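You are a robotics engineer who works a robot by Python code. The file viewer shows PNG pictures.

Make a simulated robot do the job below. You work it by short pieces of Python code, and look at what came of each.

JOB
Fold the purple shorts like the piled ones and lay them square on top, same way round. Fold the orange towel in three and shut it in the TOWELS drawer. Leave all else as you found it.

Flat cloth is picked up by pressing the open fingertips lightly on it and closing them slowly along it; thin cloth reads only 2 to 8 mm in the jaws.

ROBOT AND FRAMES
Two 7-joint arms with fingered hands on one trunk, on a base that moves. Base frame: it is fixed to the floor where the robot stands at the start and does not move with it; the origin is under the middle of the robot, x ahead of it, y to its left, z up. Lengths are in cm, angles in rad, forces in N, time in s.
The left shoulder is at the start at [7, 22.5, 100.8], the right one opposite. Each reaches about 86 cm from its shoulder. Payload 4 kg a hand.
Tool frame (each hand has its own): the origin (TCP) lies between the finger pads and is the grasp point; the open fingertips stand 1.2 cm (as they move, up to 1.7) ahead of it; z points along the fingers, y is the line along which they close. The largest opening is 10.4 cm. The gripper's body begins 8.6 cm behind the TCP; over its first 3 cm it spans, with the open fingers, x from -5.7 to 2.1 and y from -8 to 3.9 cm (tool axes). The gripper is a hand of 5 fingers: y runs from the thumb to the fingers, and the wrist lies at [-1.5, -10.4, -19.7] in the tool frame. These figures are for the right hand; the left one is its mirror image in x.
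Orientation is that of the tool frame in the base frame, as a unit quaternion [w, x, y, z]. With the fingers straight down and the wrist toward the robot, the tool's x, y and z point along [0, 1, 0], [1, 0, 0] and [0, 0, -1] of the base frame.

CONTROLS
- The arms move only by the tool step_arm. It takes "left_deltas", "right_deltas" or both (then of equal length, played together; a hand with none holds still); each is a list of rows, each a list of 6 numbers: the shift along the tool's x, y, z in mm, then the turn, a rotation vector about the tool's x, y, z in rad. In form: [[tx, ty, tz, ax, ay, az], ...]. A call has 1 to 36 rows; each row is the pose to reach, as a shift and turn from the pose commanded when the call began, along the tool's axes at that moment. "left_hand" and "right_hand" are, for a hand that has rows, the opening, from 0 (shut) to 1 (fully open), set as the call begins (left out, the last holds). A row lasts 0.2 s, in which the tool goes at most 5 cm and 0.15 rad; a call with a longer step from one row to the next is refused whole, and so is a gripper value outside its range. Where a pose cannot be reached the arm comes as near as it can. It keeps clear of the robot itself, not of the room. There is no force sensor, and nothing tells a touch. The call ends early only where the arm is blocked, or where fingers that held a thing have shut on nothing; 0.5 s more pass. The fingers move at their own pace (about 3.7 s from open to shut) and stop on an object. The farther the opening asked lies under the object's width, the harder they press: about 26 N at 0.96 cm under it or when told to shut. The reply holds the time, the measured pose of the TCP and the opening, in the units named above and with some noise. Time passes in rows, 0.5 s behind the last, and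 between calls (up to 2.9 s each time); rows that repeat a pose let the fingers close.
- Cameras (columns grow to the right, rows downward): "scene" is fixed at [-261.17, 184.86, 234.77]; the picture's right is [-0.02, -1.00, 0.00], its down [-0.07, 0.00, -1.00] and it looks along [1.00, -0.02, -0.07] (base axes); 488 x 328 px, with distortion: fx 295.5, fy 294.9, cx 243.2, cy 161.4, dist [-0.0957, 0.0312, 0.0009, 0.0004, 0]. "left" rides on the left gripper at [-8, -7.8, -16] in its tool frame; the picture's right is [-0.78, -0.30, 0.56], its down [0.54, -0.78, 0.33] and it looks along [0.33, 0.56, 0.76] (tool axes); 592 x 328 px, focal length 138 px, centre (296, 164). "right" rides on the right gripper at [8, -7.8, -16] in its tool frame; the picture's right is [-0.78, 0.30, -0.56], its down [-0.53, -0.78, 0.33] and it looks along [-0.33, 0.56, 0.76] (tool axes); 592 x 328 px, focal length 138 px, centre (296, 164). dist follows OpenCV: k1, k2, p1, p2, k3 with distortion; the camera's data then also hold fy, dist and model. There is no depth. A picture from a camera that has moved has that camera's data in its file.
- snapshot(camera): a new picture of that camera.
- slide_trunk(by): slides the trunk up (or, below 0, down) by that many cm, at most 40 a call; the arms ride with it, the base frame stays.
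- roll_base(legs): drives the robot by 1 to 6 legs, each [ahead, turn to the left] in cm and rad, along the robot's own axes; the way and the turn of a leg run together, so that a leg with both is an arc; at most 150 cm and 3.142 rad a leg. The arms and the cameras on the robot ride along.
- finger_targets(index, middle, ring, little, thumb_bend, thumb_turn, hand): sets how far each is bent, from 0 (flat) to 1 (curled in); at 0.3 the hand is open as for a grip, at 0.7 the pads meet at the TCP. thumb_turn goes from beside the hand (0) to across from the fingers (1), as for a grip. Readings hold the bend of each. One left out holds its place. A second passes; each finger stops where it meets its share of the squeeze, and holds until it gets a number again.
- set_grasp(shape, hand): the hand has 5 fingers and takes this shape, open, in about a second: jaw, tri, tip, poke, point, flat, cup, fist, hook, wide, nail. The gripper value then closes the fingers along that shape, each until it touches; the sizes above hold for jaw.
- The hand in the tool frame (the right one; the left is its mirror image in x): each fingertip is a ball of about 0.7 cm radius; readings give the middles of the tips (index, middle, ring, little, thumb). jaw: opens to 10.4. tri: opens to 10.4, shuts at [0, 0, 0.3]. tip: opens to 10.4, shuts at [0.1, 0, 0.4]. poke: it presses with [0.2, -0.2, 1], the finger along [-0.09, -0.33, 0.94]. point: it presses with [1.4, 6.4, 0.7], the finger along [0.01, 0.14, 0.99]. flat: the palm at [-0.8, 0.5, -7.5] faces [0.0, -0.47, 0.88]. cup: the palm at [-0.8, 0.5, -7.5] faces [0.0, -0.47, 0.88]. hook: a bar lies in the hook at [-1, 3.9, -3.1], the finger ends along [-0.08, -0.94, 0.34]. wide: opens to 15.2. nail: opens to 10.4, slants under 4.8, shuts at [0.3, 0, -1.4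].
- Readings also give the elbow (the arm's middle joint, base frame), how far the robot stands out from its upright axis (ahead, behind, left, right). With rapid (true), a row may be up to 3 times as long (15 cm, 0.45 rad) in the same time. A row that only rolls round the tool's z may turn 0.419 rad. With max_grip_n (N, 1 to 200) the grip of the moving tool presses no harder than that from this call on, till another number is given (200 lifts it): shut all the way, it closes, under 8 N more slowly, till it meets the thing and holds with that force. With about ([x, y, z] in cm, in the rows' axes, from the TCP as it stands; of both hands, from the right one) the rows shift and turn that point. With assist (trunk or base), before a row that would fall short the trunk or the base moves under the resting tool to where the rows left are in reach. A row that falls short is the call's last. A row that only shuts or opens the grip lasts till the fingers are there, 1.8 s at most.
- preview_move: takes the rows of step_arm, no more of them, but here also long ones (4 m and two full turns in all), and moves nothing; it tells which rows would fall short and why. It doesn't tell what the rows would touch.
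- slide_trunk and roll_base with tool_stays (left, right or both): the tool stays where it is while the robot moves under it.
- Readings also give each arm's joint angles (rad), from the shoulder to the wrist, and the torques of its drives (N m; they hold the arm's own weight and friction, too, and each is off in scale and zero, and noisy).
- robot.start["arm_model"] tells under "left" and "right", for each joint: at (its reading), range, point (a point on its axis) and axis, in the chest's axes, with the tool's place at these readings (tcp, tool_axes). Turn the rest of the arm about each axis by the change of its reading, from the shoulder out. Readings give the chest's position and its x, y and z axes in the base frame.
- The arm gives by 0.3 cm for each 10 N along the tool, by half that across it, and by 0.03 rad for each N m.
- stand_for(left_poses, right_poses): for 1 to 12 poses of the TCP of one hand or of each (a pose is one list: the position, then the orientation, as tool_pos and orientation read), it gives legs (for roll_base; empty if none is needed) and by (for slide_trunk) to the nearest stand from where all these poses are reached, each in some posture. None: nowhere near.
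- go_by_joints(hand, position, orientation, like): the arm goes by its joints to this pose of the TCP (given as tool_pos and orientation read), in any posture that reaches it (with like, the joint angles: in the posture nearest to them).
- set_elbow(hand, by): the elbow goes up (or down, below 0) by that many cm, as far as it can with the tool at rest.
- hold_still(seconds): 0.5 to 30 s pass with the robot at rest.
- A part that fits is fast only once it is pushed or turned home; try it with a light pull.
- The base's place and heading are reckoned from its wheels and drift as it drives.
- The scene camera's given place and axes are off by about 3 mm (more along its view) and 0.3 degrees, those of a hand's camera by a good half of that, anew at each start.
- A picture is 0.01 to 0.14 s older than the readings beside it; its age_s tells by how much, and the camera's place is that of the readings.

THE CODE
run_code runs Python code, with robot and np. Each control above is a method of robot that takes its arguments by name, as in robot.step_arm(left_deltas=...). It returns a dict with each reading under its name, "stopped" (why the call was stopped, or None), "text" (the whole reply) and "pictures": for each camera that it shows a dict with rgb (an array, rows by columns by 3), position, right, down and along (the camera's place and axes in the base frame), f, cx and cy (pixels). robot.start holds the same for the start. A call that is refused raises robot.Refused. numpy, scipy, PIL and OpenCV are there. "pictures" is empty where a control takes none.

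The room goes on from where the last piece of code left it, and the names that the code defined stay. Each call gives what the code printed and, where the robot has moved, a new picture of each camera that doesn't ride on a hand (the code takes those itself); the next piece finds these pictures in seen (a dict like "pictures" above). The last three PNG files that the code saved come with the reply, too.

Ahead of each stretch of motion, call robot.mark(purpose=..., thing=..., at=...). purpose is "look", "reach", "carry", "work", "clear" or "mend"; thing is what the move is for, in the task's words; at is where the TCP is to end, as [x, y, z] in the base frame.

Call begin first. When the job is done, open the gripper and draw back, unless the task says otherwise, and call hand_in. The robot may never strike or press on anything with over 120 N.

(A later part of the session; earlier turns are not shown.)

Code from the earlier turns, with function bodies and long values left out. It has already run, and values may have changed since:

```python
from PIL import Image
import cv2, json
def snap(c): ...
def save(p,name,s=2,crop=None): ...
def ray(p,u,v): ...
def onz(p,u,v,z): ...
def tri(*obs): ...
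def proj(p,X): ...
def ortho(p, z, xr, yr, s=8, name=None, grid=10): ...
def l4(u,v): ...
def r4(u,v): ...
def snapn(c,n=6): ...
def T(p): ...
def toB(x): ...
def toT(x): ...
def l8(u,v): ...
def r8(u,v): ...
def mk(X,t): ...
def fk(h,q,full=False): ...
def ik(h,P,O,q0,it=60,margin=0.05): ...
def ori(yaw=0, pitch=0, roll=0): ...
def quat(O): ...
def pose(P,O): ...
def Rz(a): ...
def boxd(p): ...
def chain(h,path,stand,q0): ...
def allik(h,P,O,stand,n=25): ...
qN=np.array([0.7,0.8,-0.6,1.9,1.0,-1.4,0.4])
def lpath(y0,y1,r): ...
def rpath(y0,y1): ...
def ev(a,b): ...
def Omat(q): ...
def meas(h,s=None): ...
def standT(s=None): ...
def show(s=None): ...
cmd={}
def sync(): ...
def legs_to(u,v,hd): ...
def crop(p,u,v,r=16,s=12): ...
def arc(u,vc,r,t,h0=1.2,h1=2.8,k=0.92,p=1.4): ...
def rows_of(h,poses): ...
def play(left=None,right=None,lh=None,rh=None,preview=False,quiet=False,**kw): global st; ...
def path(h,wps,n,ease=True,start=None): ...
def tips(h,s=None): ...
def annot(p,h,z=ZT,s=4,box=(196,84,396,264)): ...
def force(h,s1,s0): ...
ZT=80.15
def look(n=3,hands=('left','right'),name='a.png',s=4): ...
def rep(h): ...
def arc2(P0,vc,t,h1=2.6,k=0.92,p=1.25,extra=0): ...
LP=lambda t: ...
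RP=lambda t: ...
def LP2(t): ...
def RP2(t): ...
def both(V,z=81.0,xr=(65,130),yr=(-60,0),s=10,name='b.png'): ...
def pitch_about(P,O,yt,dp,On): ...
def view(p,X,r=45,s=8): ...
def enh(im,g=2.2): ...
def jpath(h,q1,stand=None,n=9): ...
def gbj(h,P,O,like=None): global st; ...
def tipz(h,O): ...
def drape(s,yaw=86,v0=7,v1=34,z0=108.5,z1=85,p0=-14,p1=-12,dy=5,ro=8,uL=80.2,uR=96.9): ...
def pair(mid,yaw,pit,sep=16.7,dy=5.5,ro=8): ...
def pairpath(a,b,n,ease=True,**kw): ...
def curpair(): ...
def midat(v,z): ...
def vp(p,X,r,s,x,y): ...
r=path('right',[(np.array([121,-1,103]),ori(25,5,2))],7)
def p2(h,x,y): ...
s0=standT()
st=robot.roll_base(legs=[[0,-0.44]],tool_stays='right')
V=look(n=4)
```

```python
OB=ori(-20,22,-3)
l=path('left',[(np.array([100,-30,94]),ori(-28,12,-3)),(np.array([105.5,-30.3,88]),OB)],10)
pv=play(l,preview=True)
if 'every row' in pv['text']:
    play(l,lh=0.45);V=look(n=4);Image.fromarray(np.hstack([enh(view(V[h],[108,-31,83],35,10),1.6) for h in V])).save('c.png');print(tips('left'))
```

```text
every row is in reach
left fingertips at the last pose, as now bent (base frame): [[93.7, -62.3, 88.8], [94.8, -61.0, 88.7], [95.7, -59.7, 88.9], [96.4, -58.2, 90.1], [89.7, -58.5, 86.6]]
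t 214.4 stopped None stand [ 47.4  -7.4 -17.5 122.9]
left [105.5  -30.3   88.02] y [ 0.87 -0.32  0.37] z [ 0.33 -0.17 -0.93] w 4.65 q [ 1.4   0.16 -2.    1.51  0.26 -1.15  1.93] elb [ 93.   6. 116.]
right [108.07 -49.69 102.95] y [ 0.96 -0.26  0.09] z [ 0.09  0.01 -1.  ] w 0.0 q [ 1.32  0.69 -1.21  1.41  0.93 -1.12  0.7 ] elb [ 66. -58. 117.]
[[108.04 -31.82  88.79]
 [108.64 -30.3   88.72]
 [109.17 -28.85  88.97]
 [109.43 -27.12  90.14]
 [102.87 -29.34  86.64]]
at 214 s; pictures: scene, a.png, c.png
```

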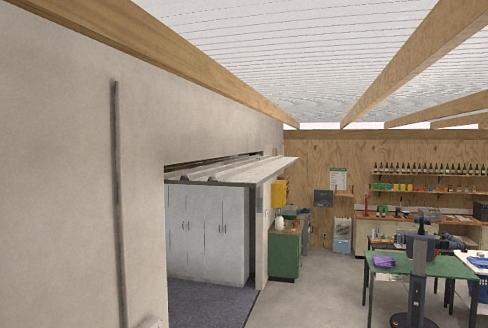

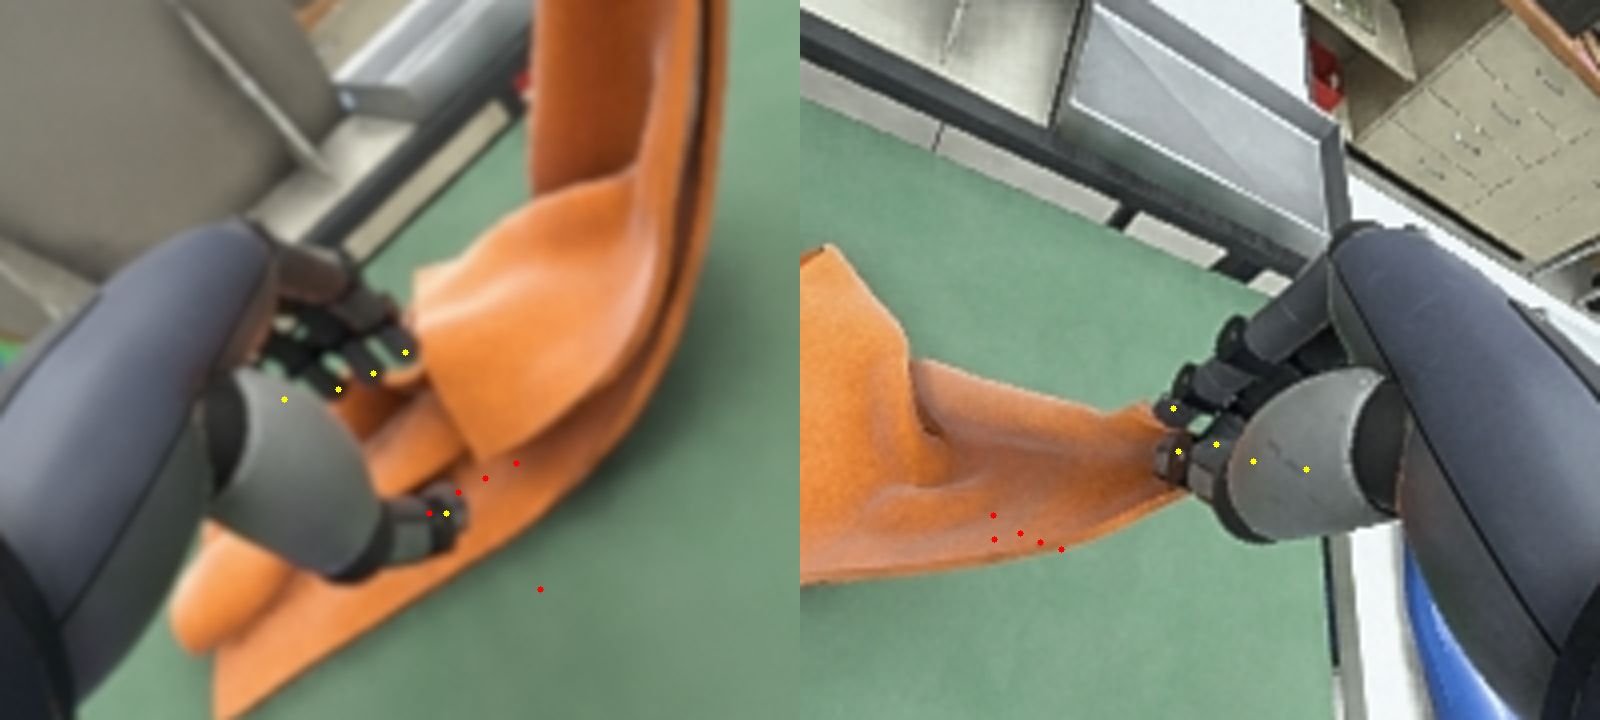

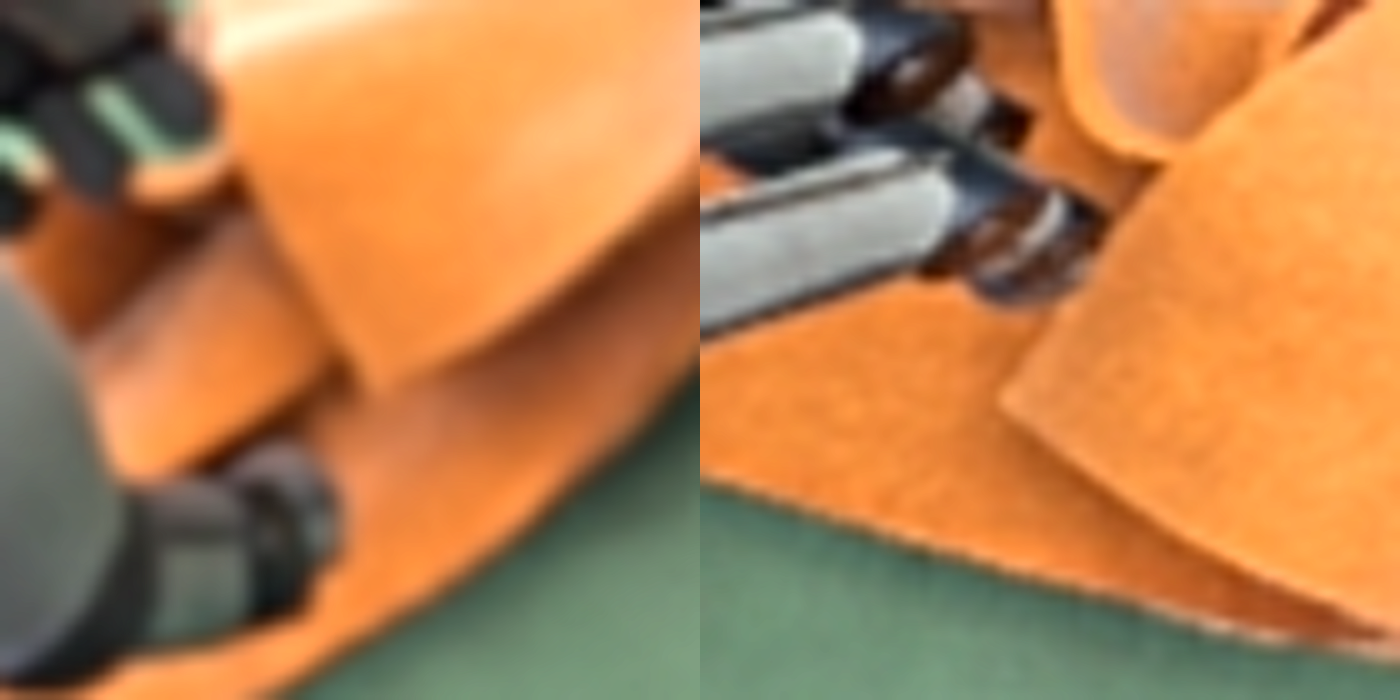

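```python
X0=[108,-31,83]
print(tri(vp(V['left'],X0,35,10,376,397),vp(V['right'],X0,35,10,1000-700,402)))
def curve3(pa,la,pb,lb):
    # points of polyline la (pixels in pa) matched to polyline lb (pixels in pb) by the least ray gap
    lb=np.array(lb,float);dense=np.vstack([np.linspace(a,b,30) for a,b in zip(lb[:-1],lb[1:])]);out=[]
    for a in la:
        c=[tri((pa,*a),(pb,*b)) for b in dense];k=int(np.argmin([x[1][0] for x in c]));out.append(c[k])
    return out
f=lambda h,pts:[vp(V[h],X0,35,10,x,y)[1:] for x,y in pts]
print('BA',curve3(V['left'],f('left',[(440,368),(520,313),(600,245)]),V['right'],f('right',[(300,402),(400,487),(500,555),(600,600),(700,622)])))
print('BC',curve3(V['left'],f('left',[(330,325),(285,250),(240,160)]),V['right'],f('right',[(300,402),(370,285),(430,205),(500,135),(600,50)])))
print('AD',curve3(V['left'],f('left',[(300,685),(450,580),(560,490),(660,410)]),V['right'],f('right',[(0,480),(200,540),(440,605),(600,643),(700,655)])))
```

```text
(array([107.03, -30.77,  82.77]), [0.05, 0.05])
BA [(array([106.27, -31.95,  83.04]), [0.01, 0.01]), (array([105.4 , -33.46,  83.68]), [0.01, 0.01]), (array([104.65, -34.97,  84.4 ]), [0.01, 0.01])]
BC [(array([107.34, -31.13,  84.35]), [0.0, 0.0]), (array([108.09, -31.43,  85.53]), [0.0, 0.0]), (array([108.08, -31.94,  87.49]), [0.0, 0.0])]
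AD [(array([105.57, -26.86,  80.51]), [0.27, 0.27]), (array([104.96, -29.71,  80.76]), [0.0, 0.0]), (array([104.48, -32.02,  81.16]), [0.0, 0.0]), (array([104.1 , -34.03,  81.43]), [0.02, 0.02])]
at 214 s; pictures: none, as the robot has not moved
```

```python
OB=ori(-28,26,-3)
l=path('left',[(np.array([105.8,-32.2,86]),OB),(np.array([106.1,-32.5,84.1]),OB),(np.array([107.5,-33.2,84.0]),OB)],8)
pv=play(l,preview=True)
play(l,quiet=True);ia=annot(T(snapn('left',2)),'left',ZT)
play([cmd['left']]*9,lh=0,quiet=True);print(st['left_width'],st['left_fingertips'])
V=look(n=3);Image.fromarray(np.hstack([ia,annot(V['left'],'left',ZT)])).save('a.png')
Image.fromarray(np.hstack([enh(view(V[h],[107.5,-33,84],35,10),1.6) for h in V])).save('c.png')
```

```text
every row is in reach
left fingertips at the last pose, as now bent (base frame): [[94.5, -65.9, 85.0], [95.7, -64.7, 84.9], [96.8, -63.6, 85.2], [97.8, -62.2, 86.4], [91.0, -61.6, 82.4]]
0.0 [[-0.63, 0.68, 0.4], [1.09, 0.17, 0.33], [2.74, 0.38, 0.16], [4.19, 0.65, -1.18], [-0.02, -0.44, 0.04]]
at 220 s; pictures: scene, a.png, c.png
```

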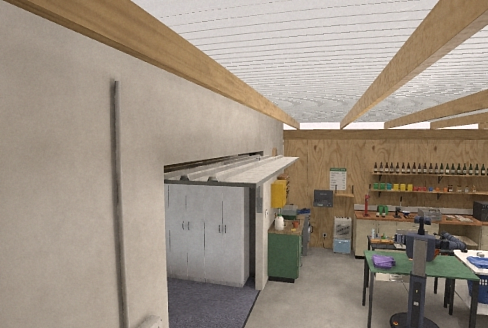

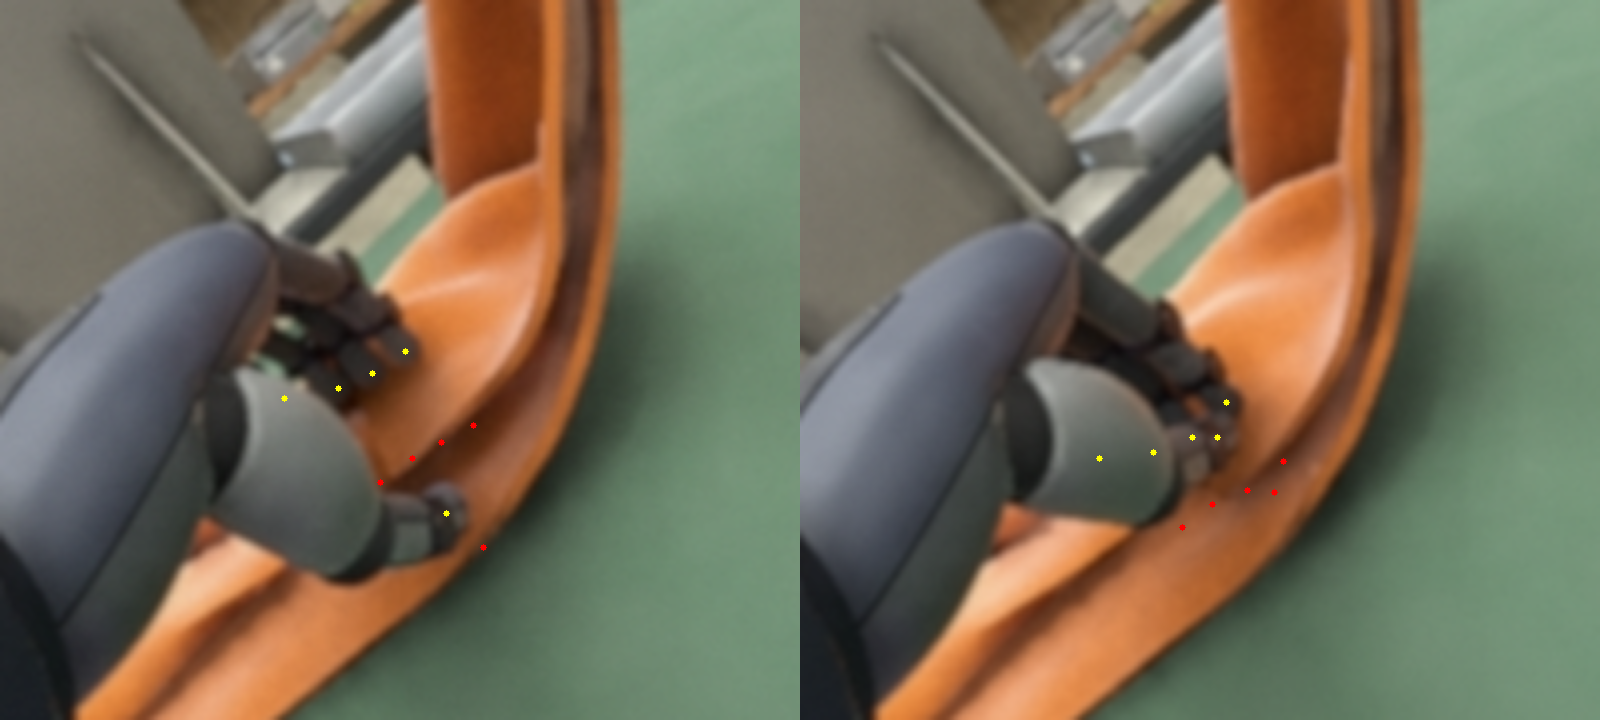

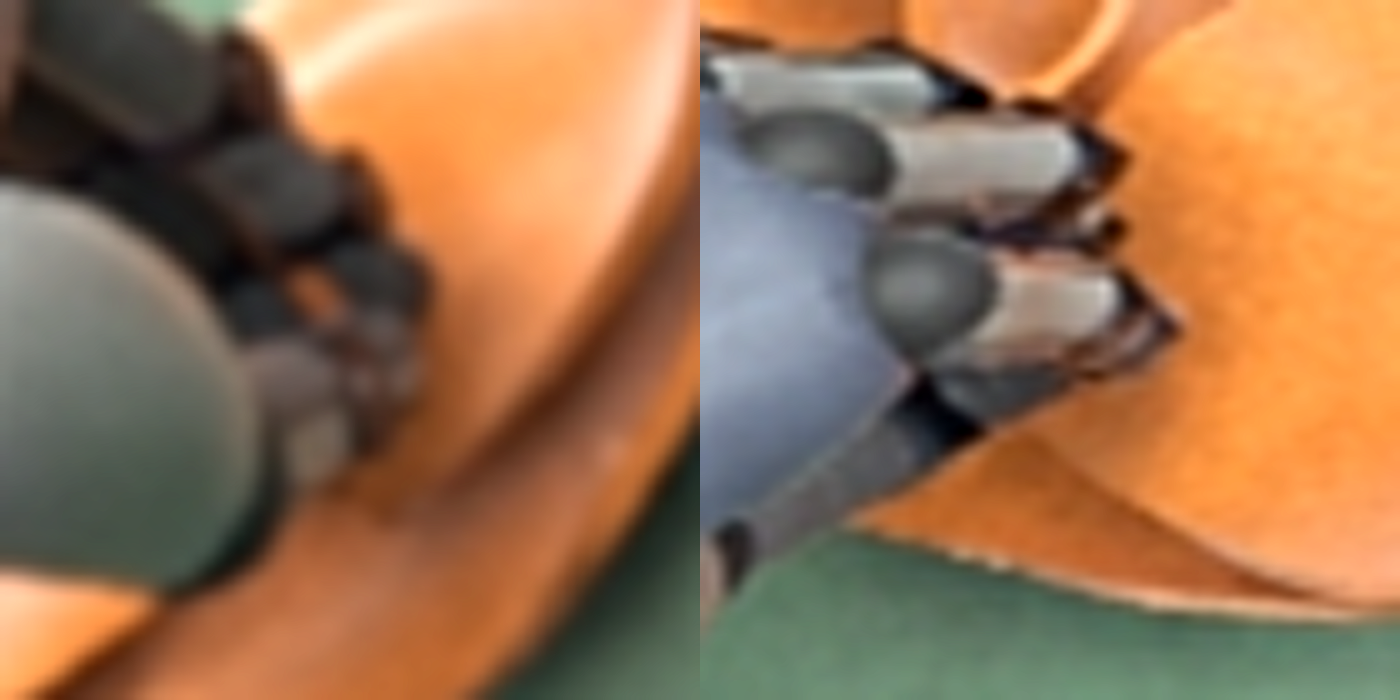

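```python
robot.mark(purpose="mend",thing="orange towel",at=list(toB([104.5,-30,87.5])))
OB=ori(-28,40,-3)
l=path('left',[(np.array([107,-32.5,86.5]),ori(-28,30,-3)),(np.array([104.5,-30,87.8]),OB)],9)
pv=play(l,preview=True)
play(l,lh=0.5);V=look(n=4);X0=[107,-32,82.5];Image.fromarray(np.hstack([enh(view(V[h],X0,35,10),2.0) for h in V])).save('c.png');print(tips('left'))
```

```text
every row is in reach
left fingertips at the last pose, as now bent (base frame): [[90.9, -60.5, 87.9], [92.0, -59.0, 87.7], [93.2, -57.9, 87.9], [93.8, -56.4, 89.0], [90.8, -59.3, 87.5]]
t 222.5 stopped None stand [ 47.4  -7.4 -17.5 123. ]
left [104.51 -29.94  87.78] y [ 0.67 -0.36  0.64] z [ 0.54 -0.35 -0.76] w 5.08 q [ 1.24  0.24 -2.02  1.57 -0.3  -1.21  2.07] elb [ 92.   9. 112.]
right [108.06 -49.69 102.95] y [ 0.96 -0.26  0.09] z [ 0.09  0.01 -1.  ] w 0.0 q [ 1.32  0.69 -1.21  1.41  0.93 -1.12  0.7 ] elb [ 66. -58. 117.]
[[106.67 -31.75  89.65]
 [107.48 -30.3   89.58]
 [108.09 -28.83  89.92]
 [108.36 -27.15  90.76]
 [102.38 -28.84  85.42]]
at 222 s; pictures: scene, a.png, c.png
```

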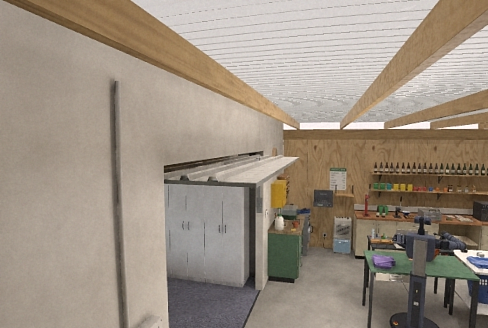

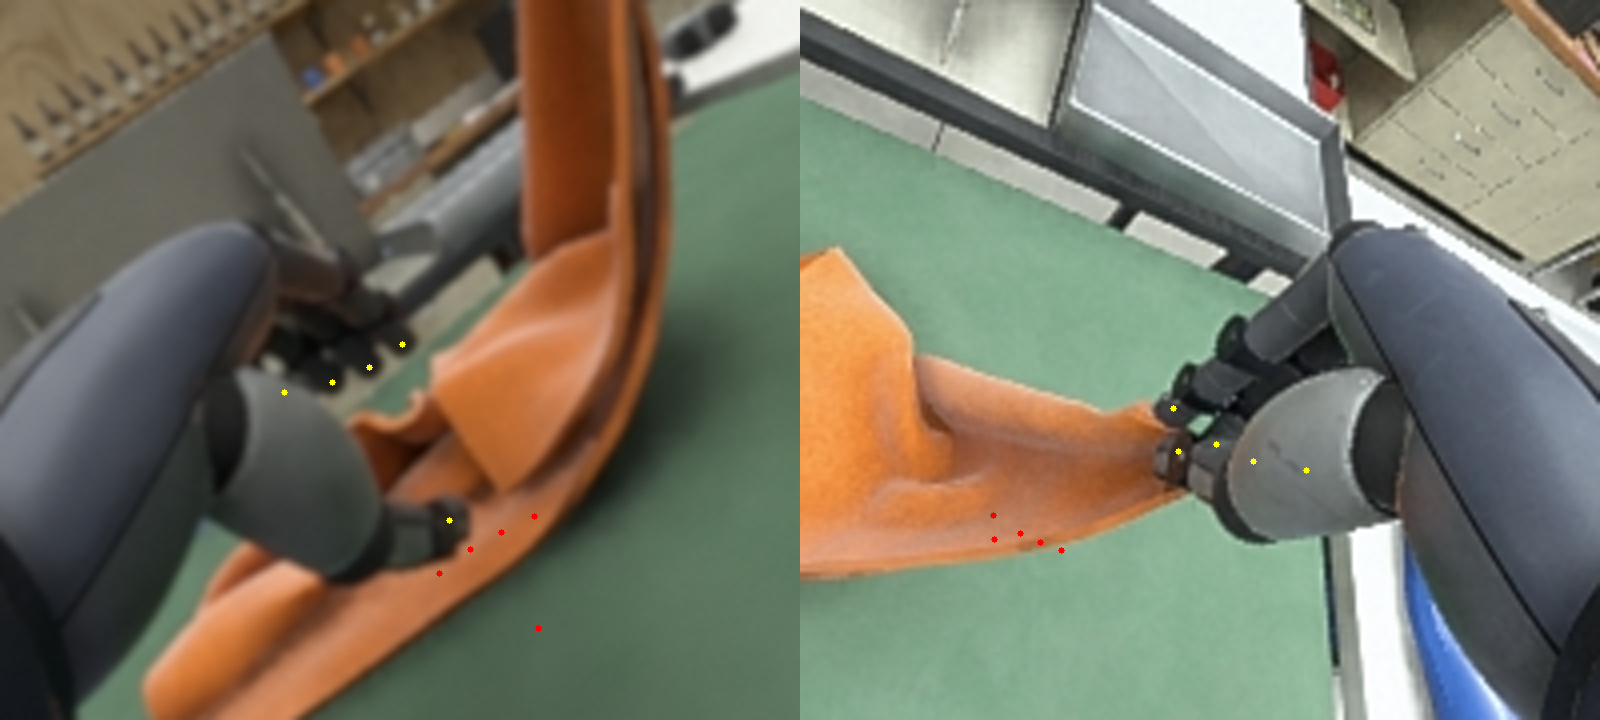

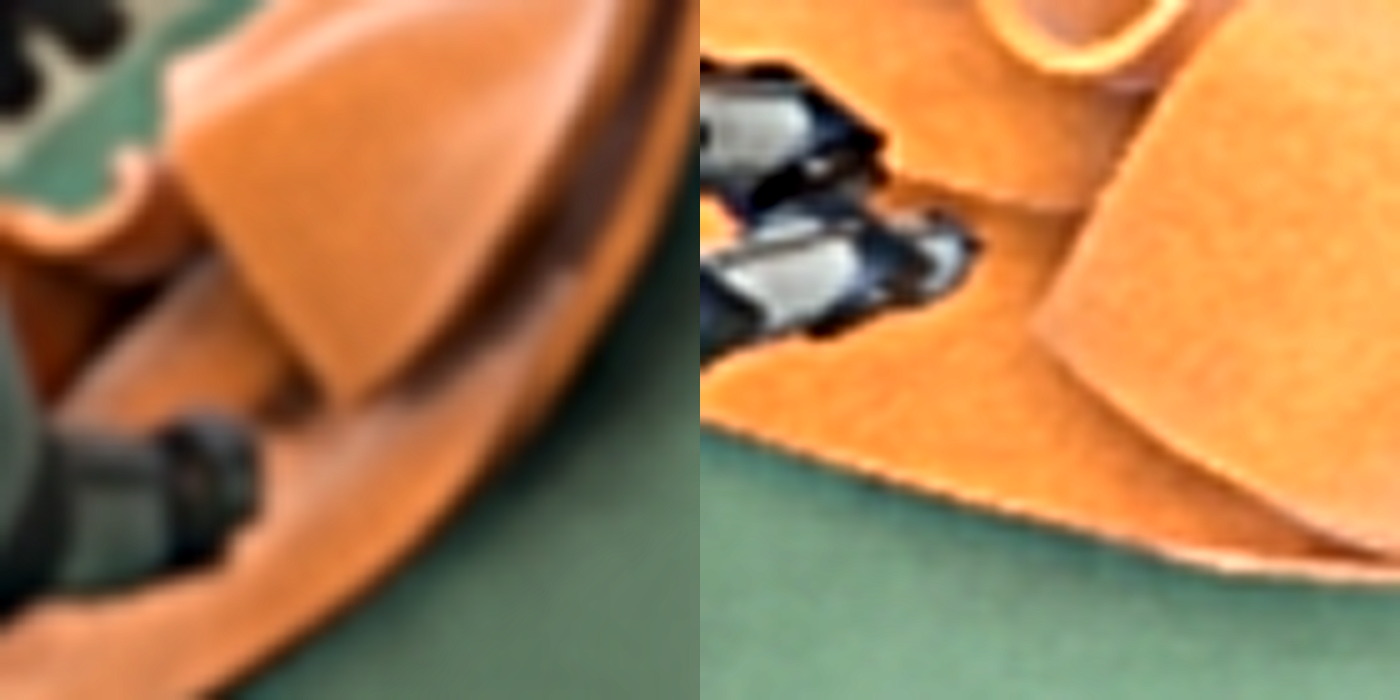

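```python
print(tri(vp(V['left'],X0,35,10,340,410),vp(V['right'],X0,35,10,330,325)))
f=lambda h,pts:[vp(V[h],X0,35,10,x,y)[1:] for x,y in pts]
print('BA',curve3(V['left'],f('left',[(400,365),(460,295),(520,205)]),V['right'],f('right',[(330,325),(385,385),(450,435),(560,495),(700,555)])))
print('AD',curve3(V['left'],f('left',[(350,600),(470,490),(570,370)]),V['right'],f('right',[(0,420),(200,485),(440,550),(560,573),(700,580)])))
print([V[h]['position'] for h in V])
```

```text
(array([107.55, -31.31,  81.42]), [0.01, 0.01])
BA [(array([106.67, -32.47,  81.85]), [0.0, 0.0]), (array([105.86, -33.79,  82.57]), [0.0, 0.0]), (array([105.18, -35.24,  83.46]), [0.01, 0.01])]
AD [(array([105.07, -29.31,  80.54]), [0.0, 0.0]), (array([104.5 , -31.72,  80.91]), [0.03, 0.03]), (array([104.03, -33.97,  81.56]), [0.02, 0.02])]
[array([ 86.57, -28.6 ,  95.28]), array([101.16, -40.08, 118.47])]
at 222 s; pictures: none, as the robot has not moved
```

```python
OB=ori(-33,42,-3)
def from_thumb(X,O,w): return (np.array(X,float)-O@np.array([0,-(w+1.5)/2,0.33]),O)
w=5.9
wp=[from_thumb(x,OB,w) for x in ([103.6,-31.6,83],[104.2,-32.1,81.35],[106,-33.2,81.35],[107.6,-34.2,81.6],[108,-34.4,82.8])]
l=path('left',wp,14);pv=play(l,preview=True)
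if 'every row' in pv['text']:
    play(l,lh=0.57,quiet=True);print(tips('left'));V=look(n=3);Image.fromarray(np.hstack([enh(view(V[h],[107.5,-34,83],35,10),2.0) for h in V])).save('c.png')
```

```text
every row is in reach
left fingertips at the last pose, as now bent (base frame): [[95.9, -69.1, 87.5], [97.2, -68.1, 87.4], [98.4, -67.0, 87.7], [99.2, -65.4, 88.6], [93.1, -64.9, 83.1]]
[[112.27 -37.89  87.75]
 [113.25 -36.46  87.71]
 [113.91 -35.08  87.92]
 [114.27 -33.3   88.88]
 [107.91 -34.31  82.76]]
at 226 s; pictures: scene, a.png, c.png
```

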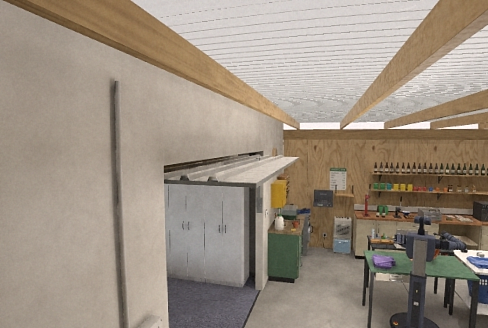

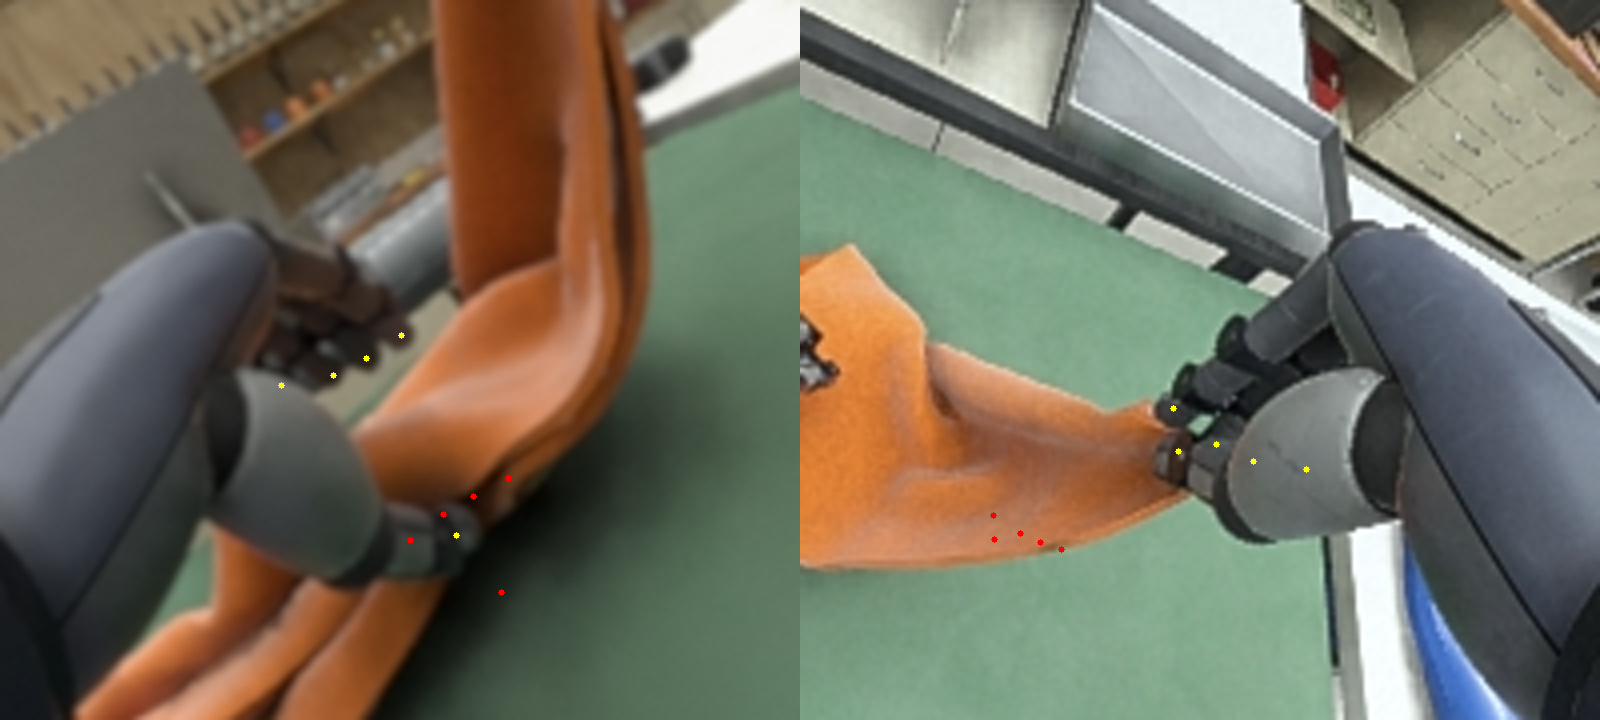

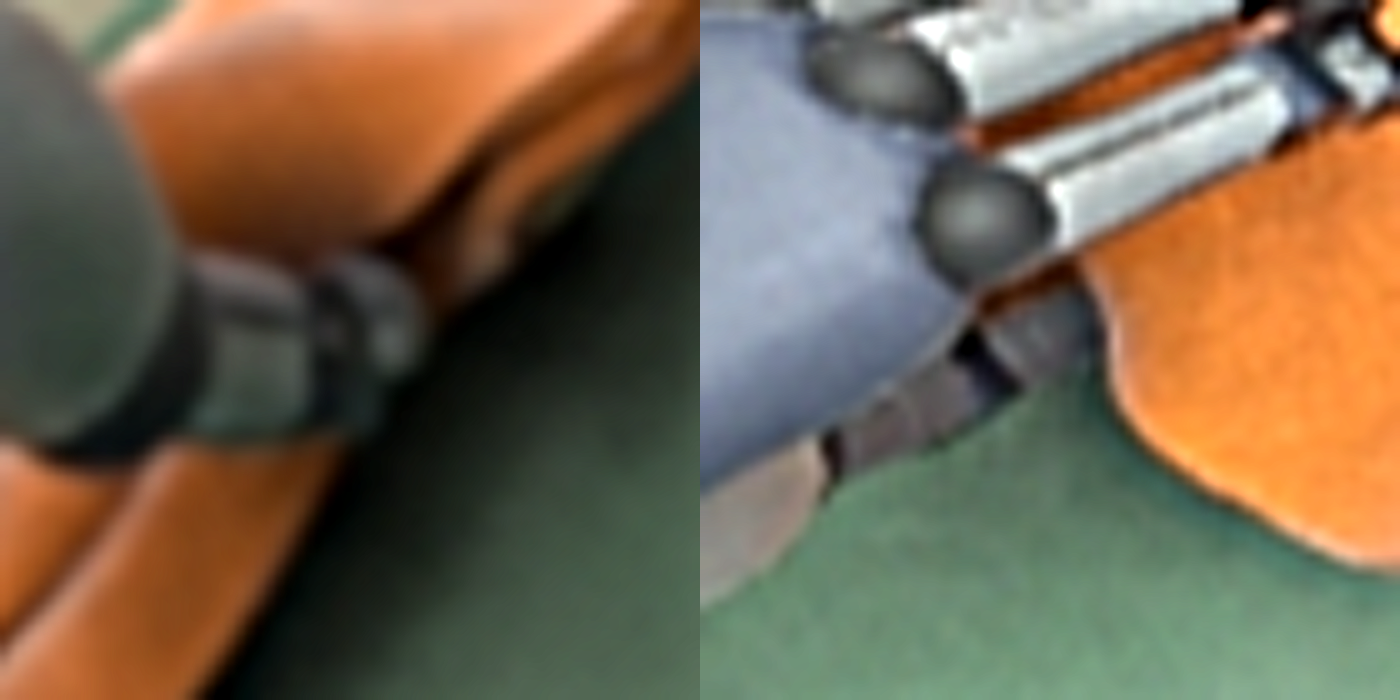

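```python
l=path('left',[from_thumb(x,OB,w) for x in ([108.4,-34.6,83.6],[109.6,-35.4,84.0])],4);play(l,quiet=True)
V=look(n=3);Image.fromarray(np.hstack([enh(view(V[h],[109,-35,84],35,10),2.0) for h in V])).save('c.png')
```

```text
at 227 s; pictures: scene, a.png, c.png
```

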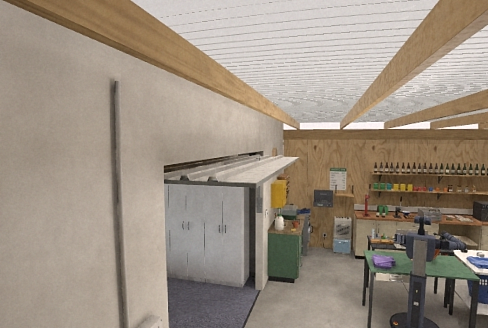

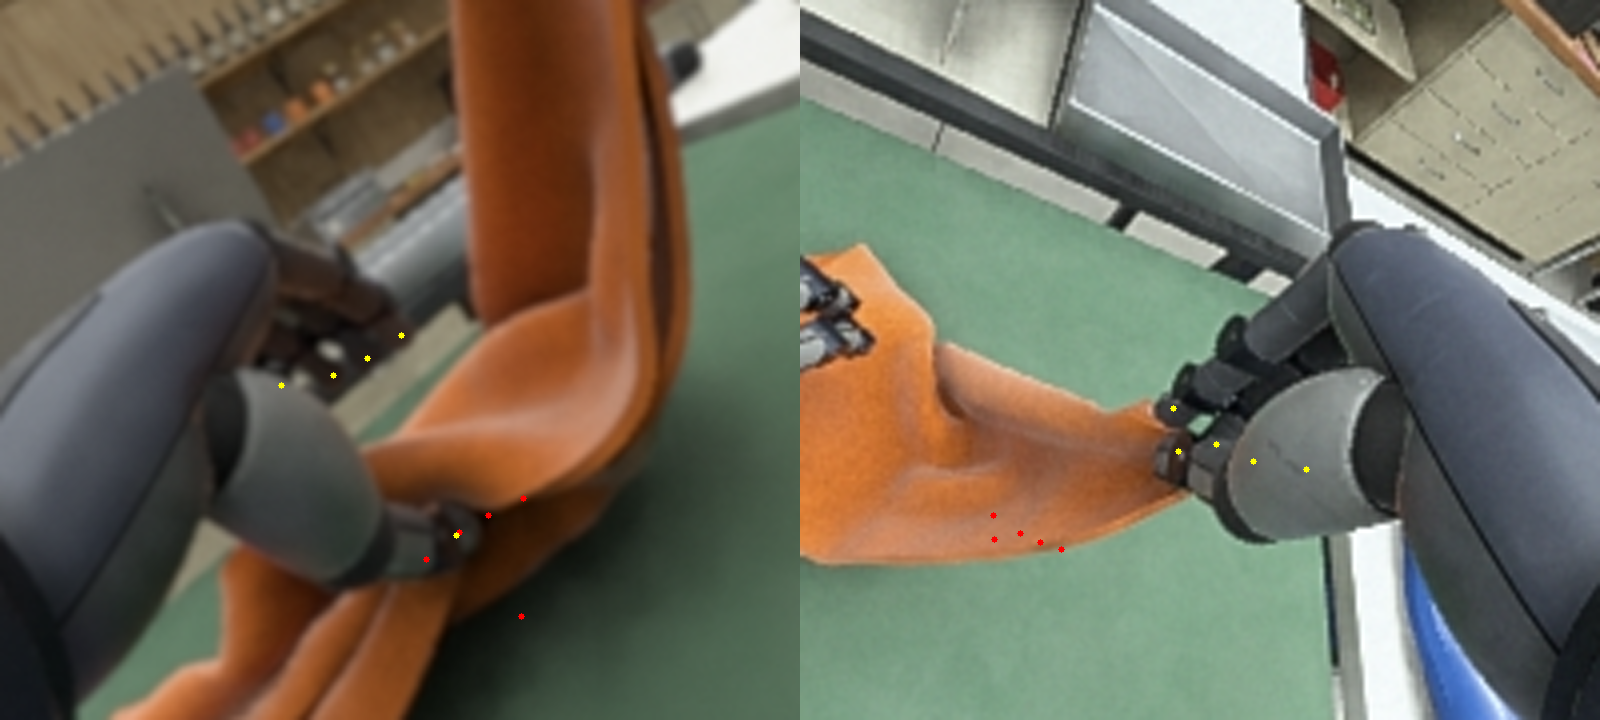

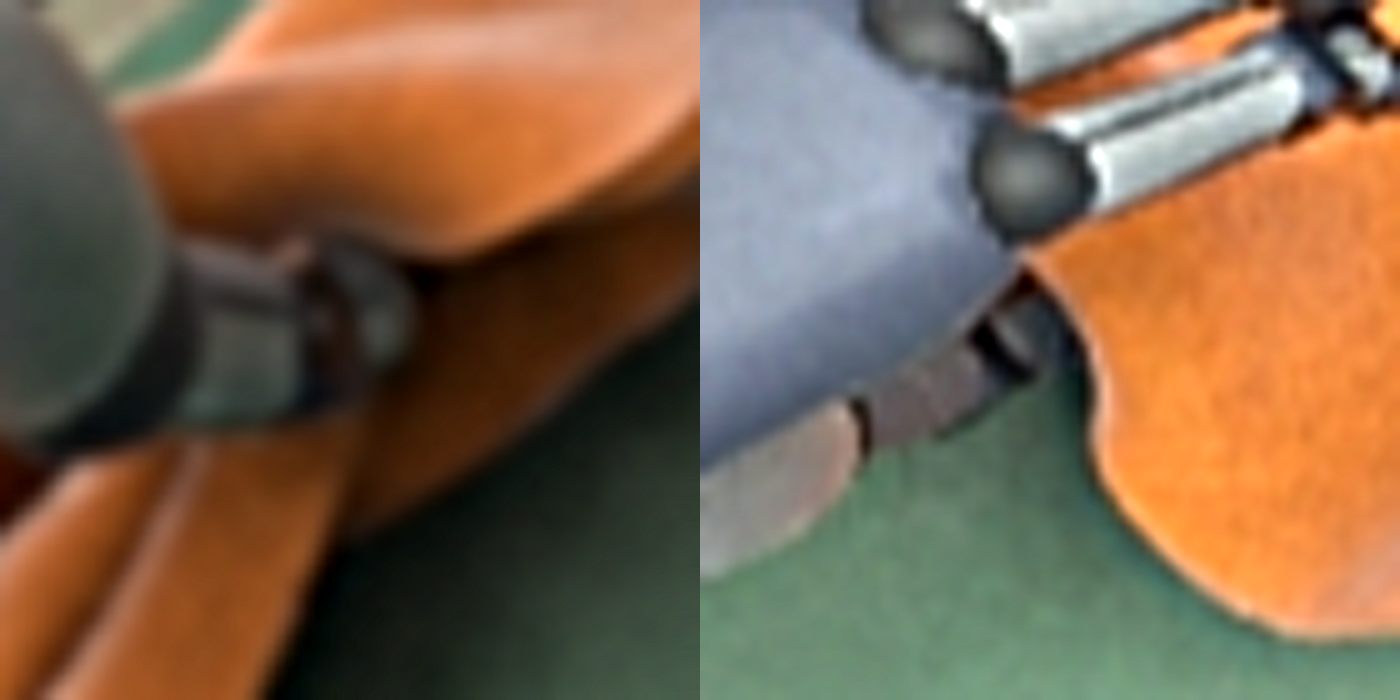

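```python
show()
```

```text
t 226.6 stopped None stand [ 47.4  -7.4 -17.5 122.9]
left [111.74 -36.72  86.7 ] y [ 0.62 -0.41  0.67] z [ 0.53 -0.41 -0.74] w 5.95 q [ 1.22  0.06 -2.    1.08 -0.38 -0.84  2.18] elb [ 90.   3. 111.]
right [108.07 -49.7  102.95] y [ 0.96 -0.26  0.09] z [ 0.09  0.01 -1.  ] w 0.0 q [ 1.32  0.69 -1.21  1.41  0.93 -1.13  0.7 ] elb [ 66. -58. 117.]
at 227 s; pictures: none, as the robot has not moved
```

```python
V=look(4)
sc=snapn('scene',4);save(sc,'c.png',2)
Image.fromarray(np.hstack([cv2.resize(V[h]['rgb'],None,fx=1.5,fy=1.5,interpolation=cv2.INTER_CUBIC) for h in V])).save('b.png')
print(tips('left').round(2))
print(cmd['left'][0], st['left_width'])
```

```text
[[113.88 -38.9   88.9 ]
 [114.86 -37.47  88.86]
 [115.53 -36.1   89.07]
 [115.89 -34.32  90.03]
 [109.52 -35.31  83.91]]
[111.73 -36.76  86.72] 5.95
at 227 s; pictures: a.png, c.png, b.png
```

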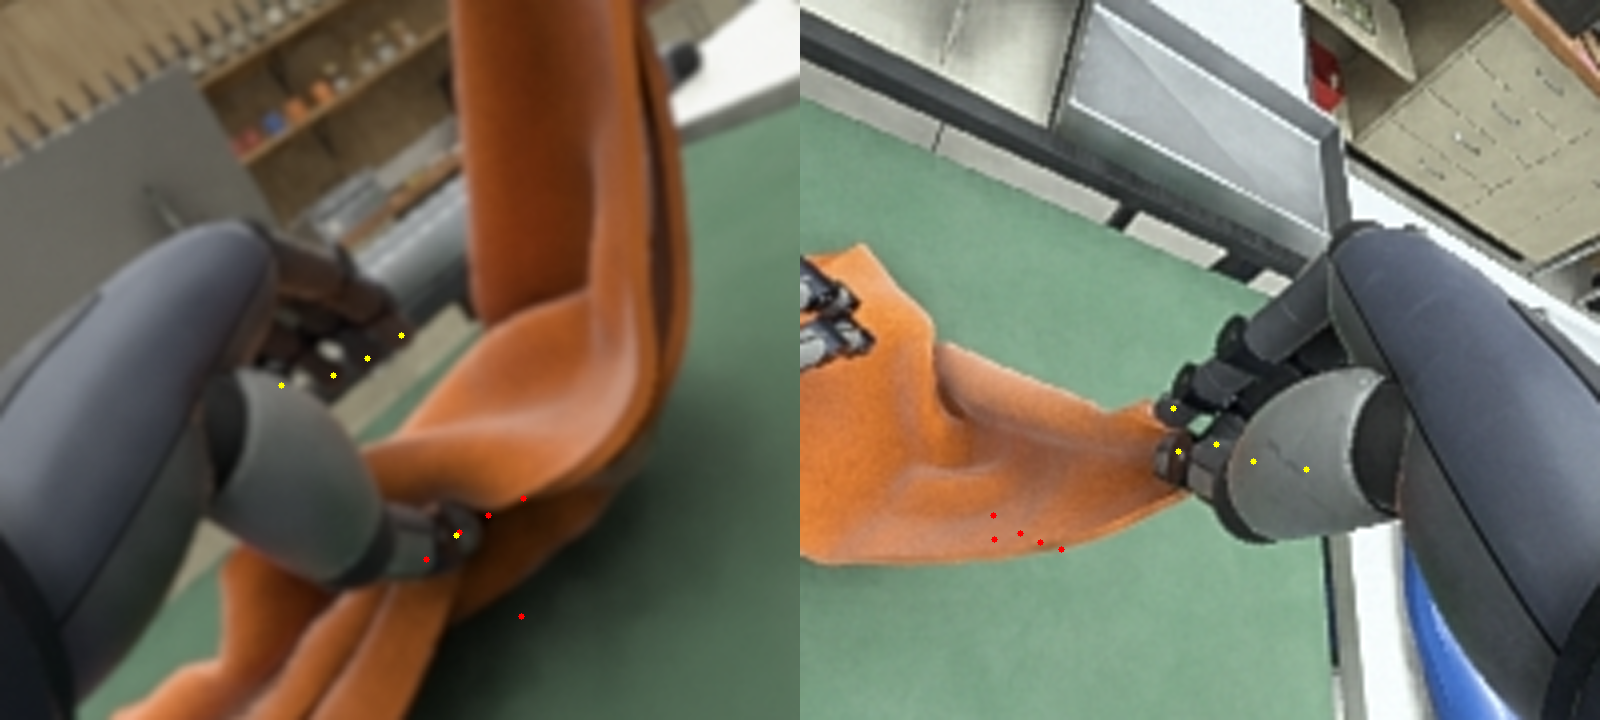

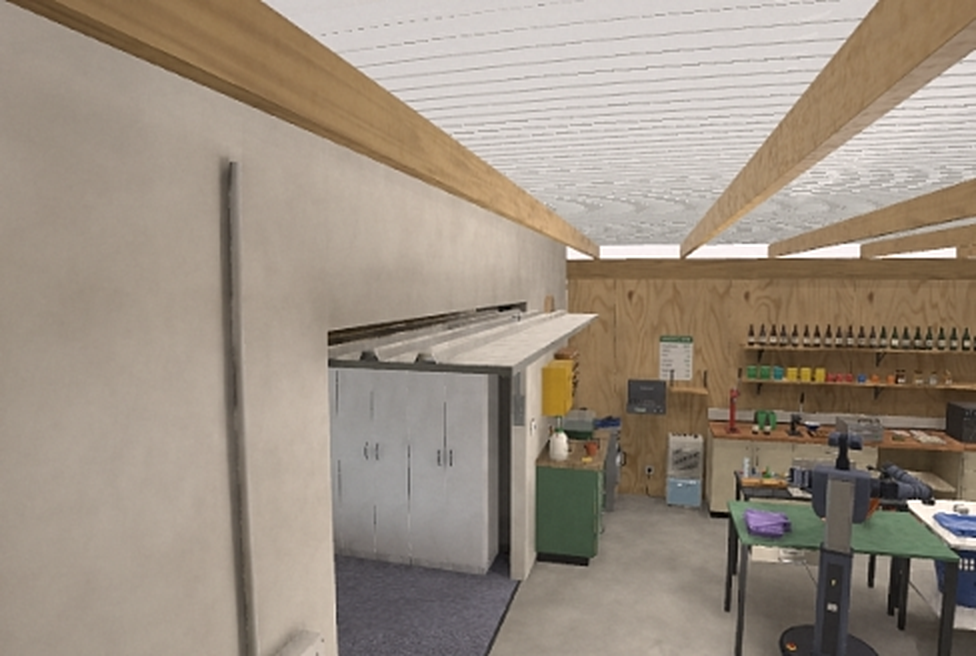

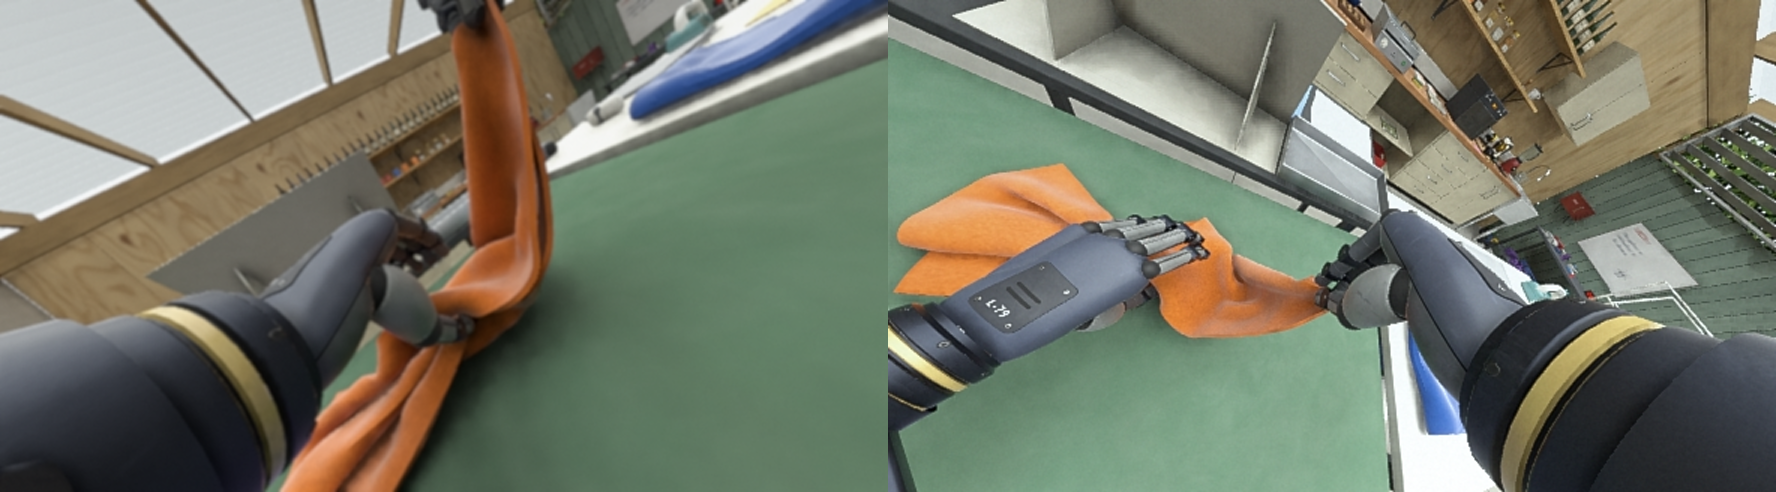

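```python
V=look(8)
X=tips('left')[4]
a=enh(view(V['left'],X,40,10),1.8);b=enh(view(V['right'],X,40,10),1.8)
Image.fromarray(np.hstack([a,b])).save('b.png')
for h in V: print(proj(V[h],X))
```

```text
[309.54 217.27  17.29]
[179.86 193.8   27.08]
at 227 s; pictures: a.png, b.png
```

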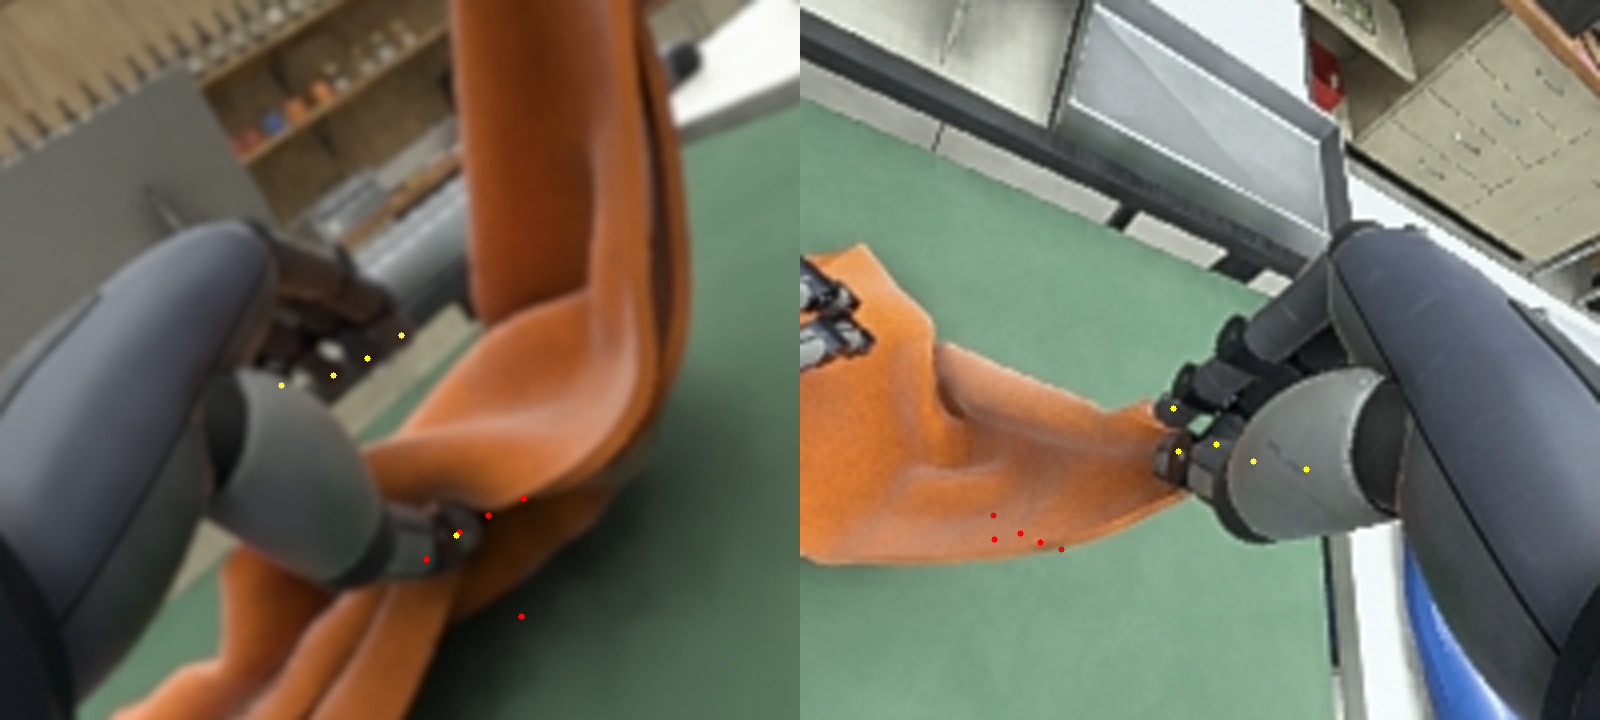

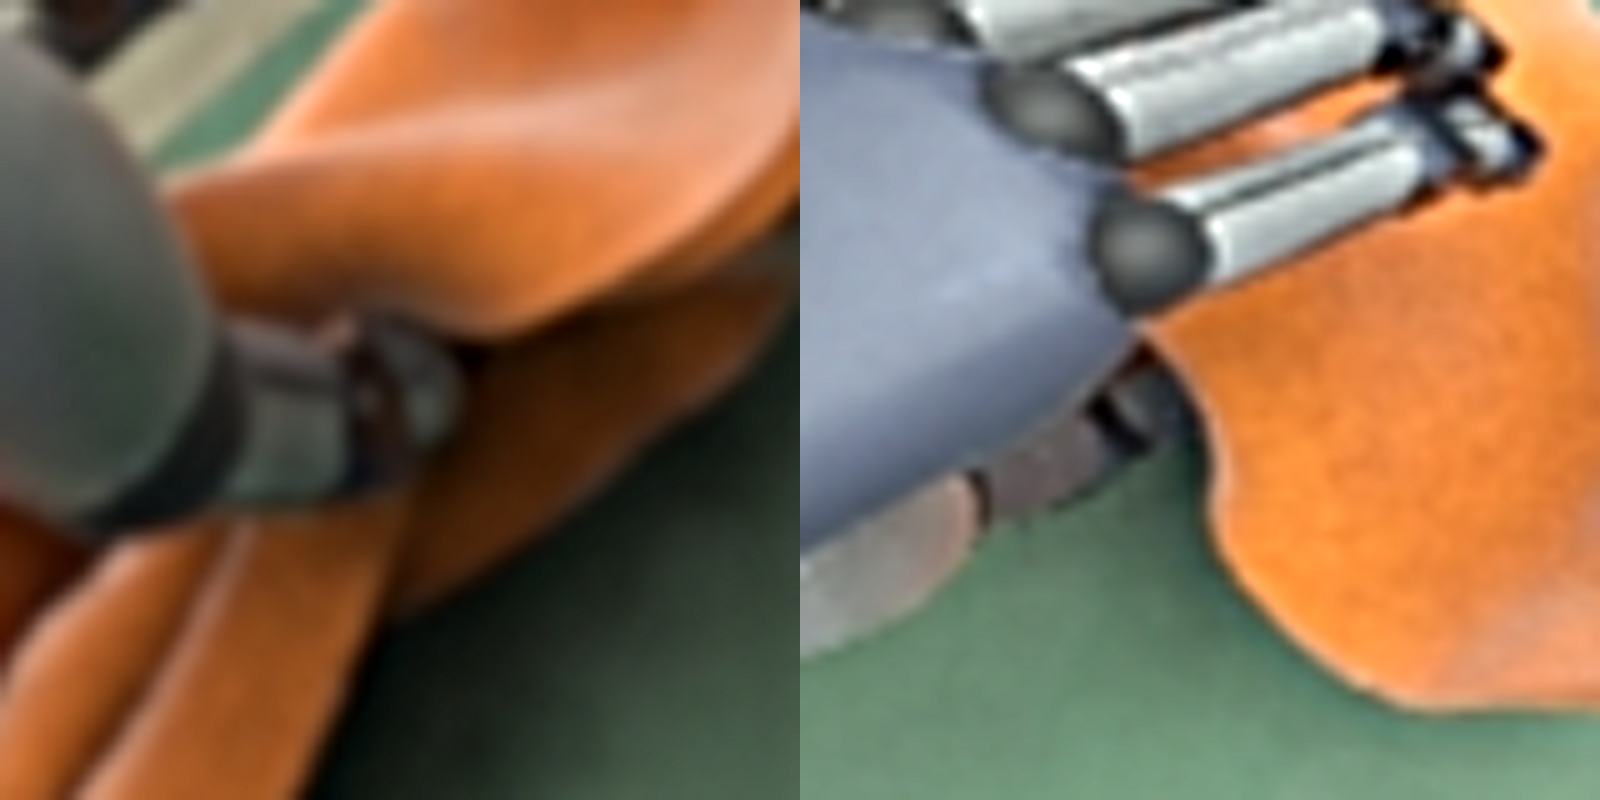

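```python
P,O=cmd['left']
P1=P-O[:,1]*1.9+O[:,2]*0.4
robot.mark(purpose='reach',thing='orange towel (second corner)',at=list(map(float,toB(P1))))
L=path('left',[(P1,O)],10,ease=False)+[(P1,O)]*2
play(L,lh=0)
V=look(4)
X=tips('left')[4]
a=enh(view(V['left'],X,50,8),1.6);b=enh(view(V['right'],X,50,8),1.6)
Image.fromarray(np.hstack([a,b])).save('b.png')
print(tips('left').round(2))
```

```text
t 229.7 stopped None stand [ 47.4  -7.4 -17.5 122.8]
left [110.74 -36.06  85.14] y [ 0.62 -0.41  0.67] z [ 0.53 -0.41 -0.74] w 0.0 q [ 1.2   0.06 -2.03  1.1  -0.41 -0.87  2.21] elb [ 90.   3. 110.]
right [108.06 -49.69 102.96] y [ 0.96 -0.26  0.09] z [ 0.09  0.01 -1.  ] w 0.0 q [ 1.32  0.69 -1.21  1.41  0.93 -1.13  0.7 ] elb [ 66. -58. 117.]
[[110.97 -37.    85.18]
 [111.83 -35.45  85.02]
 [112.36 -33.86  85.04]
 [112.66 -32.16  86.  ]
 [110.43 -35.89  84.2 ]]
at 230 s; pictures: scene, a.png, b.png
```

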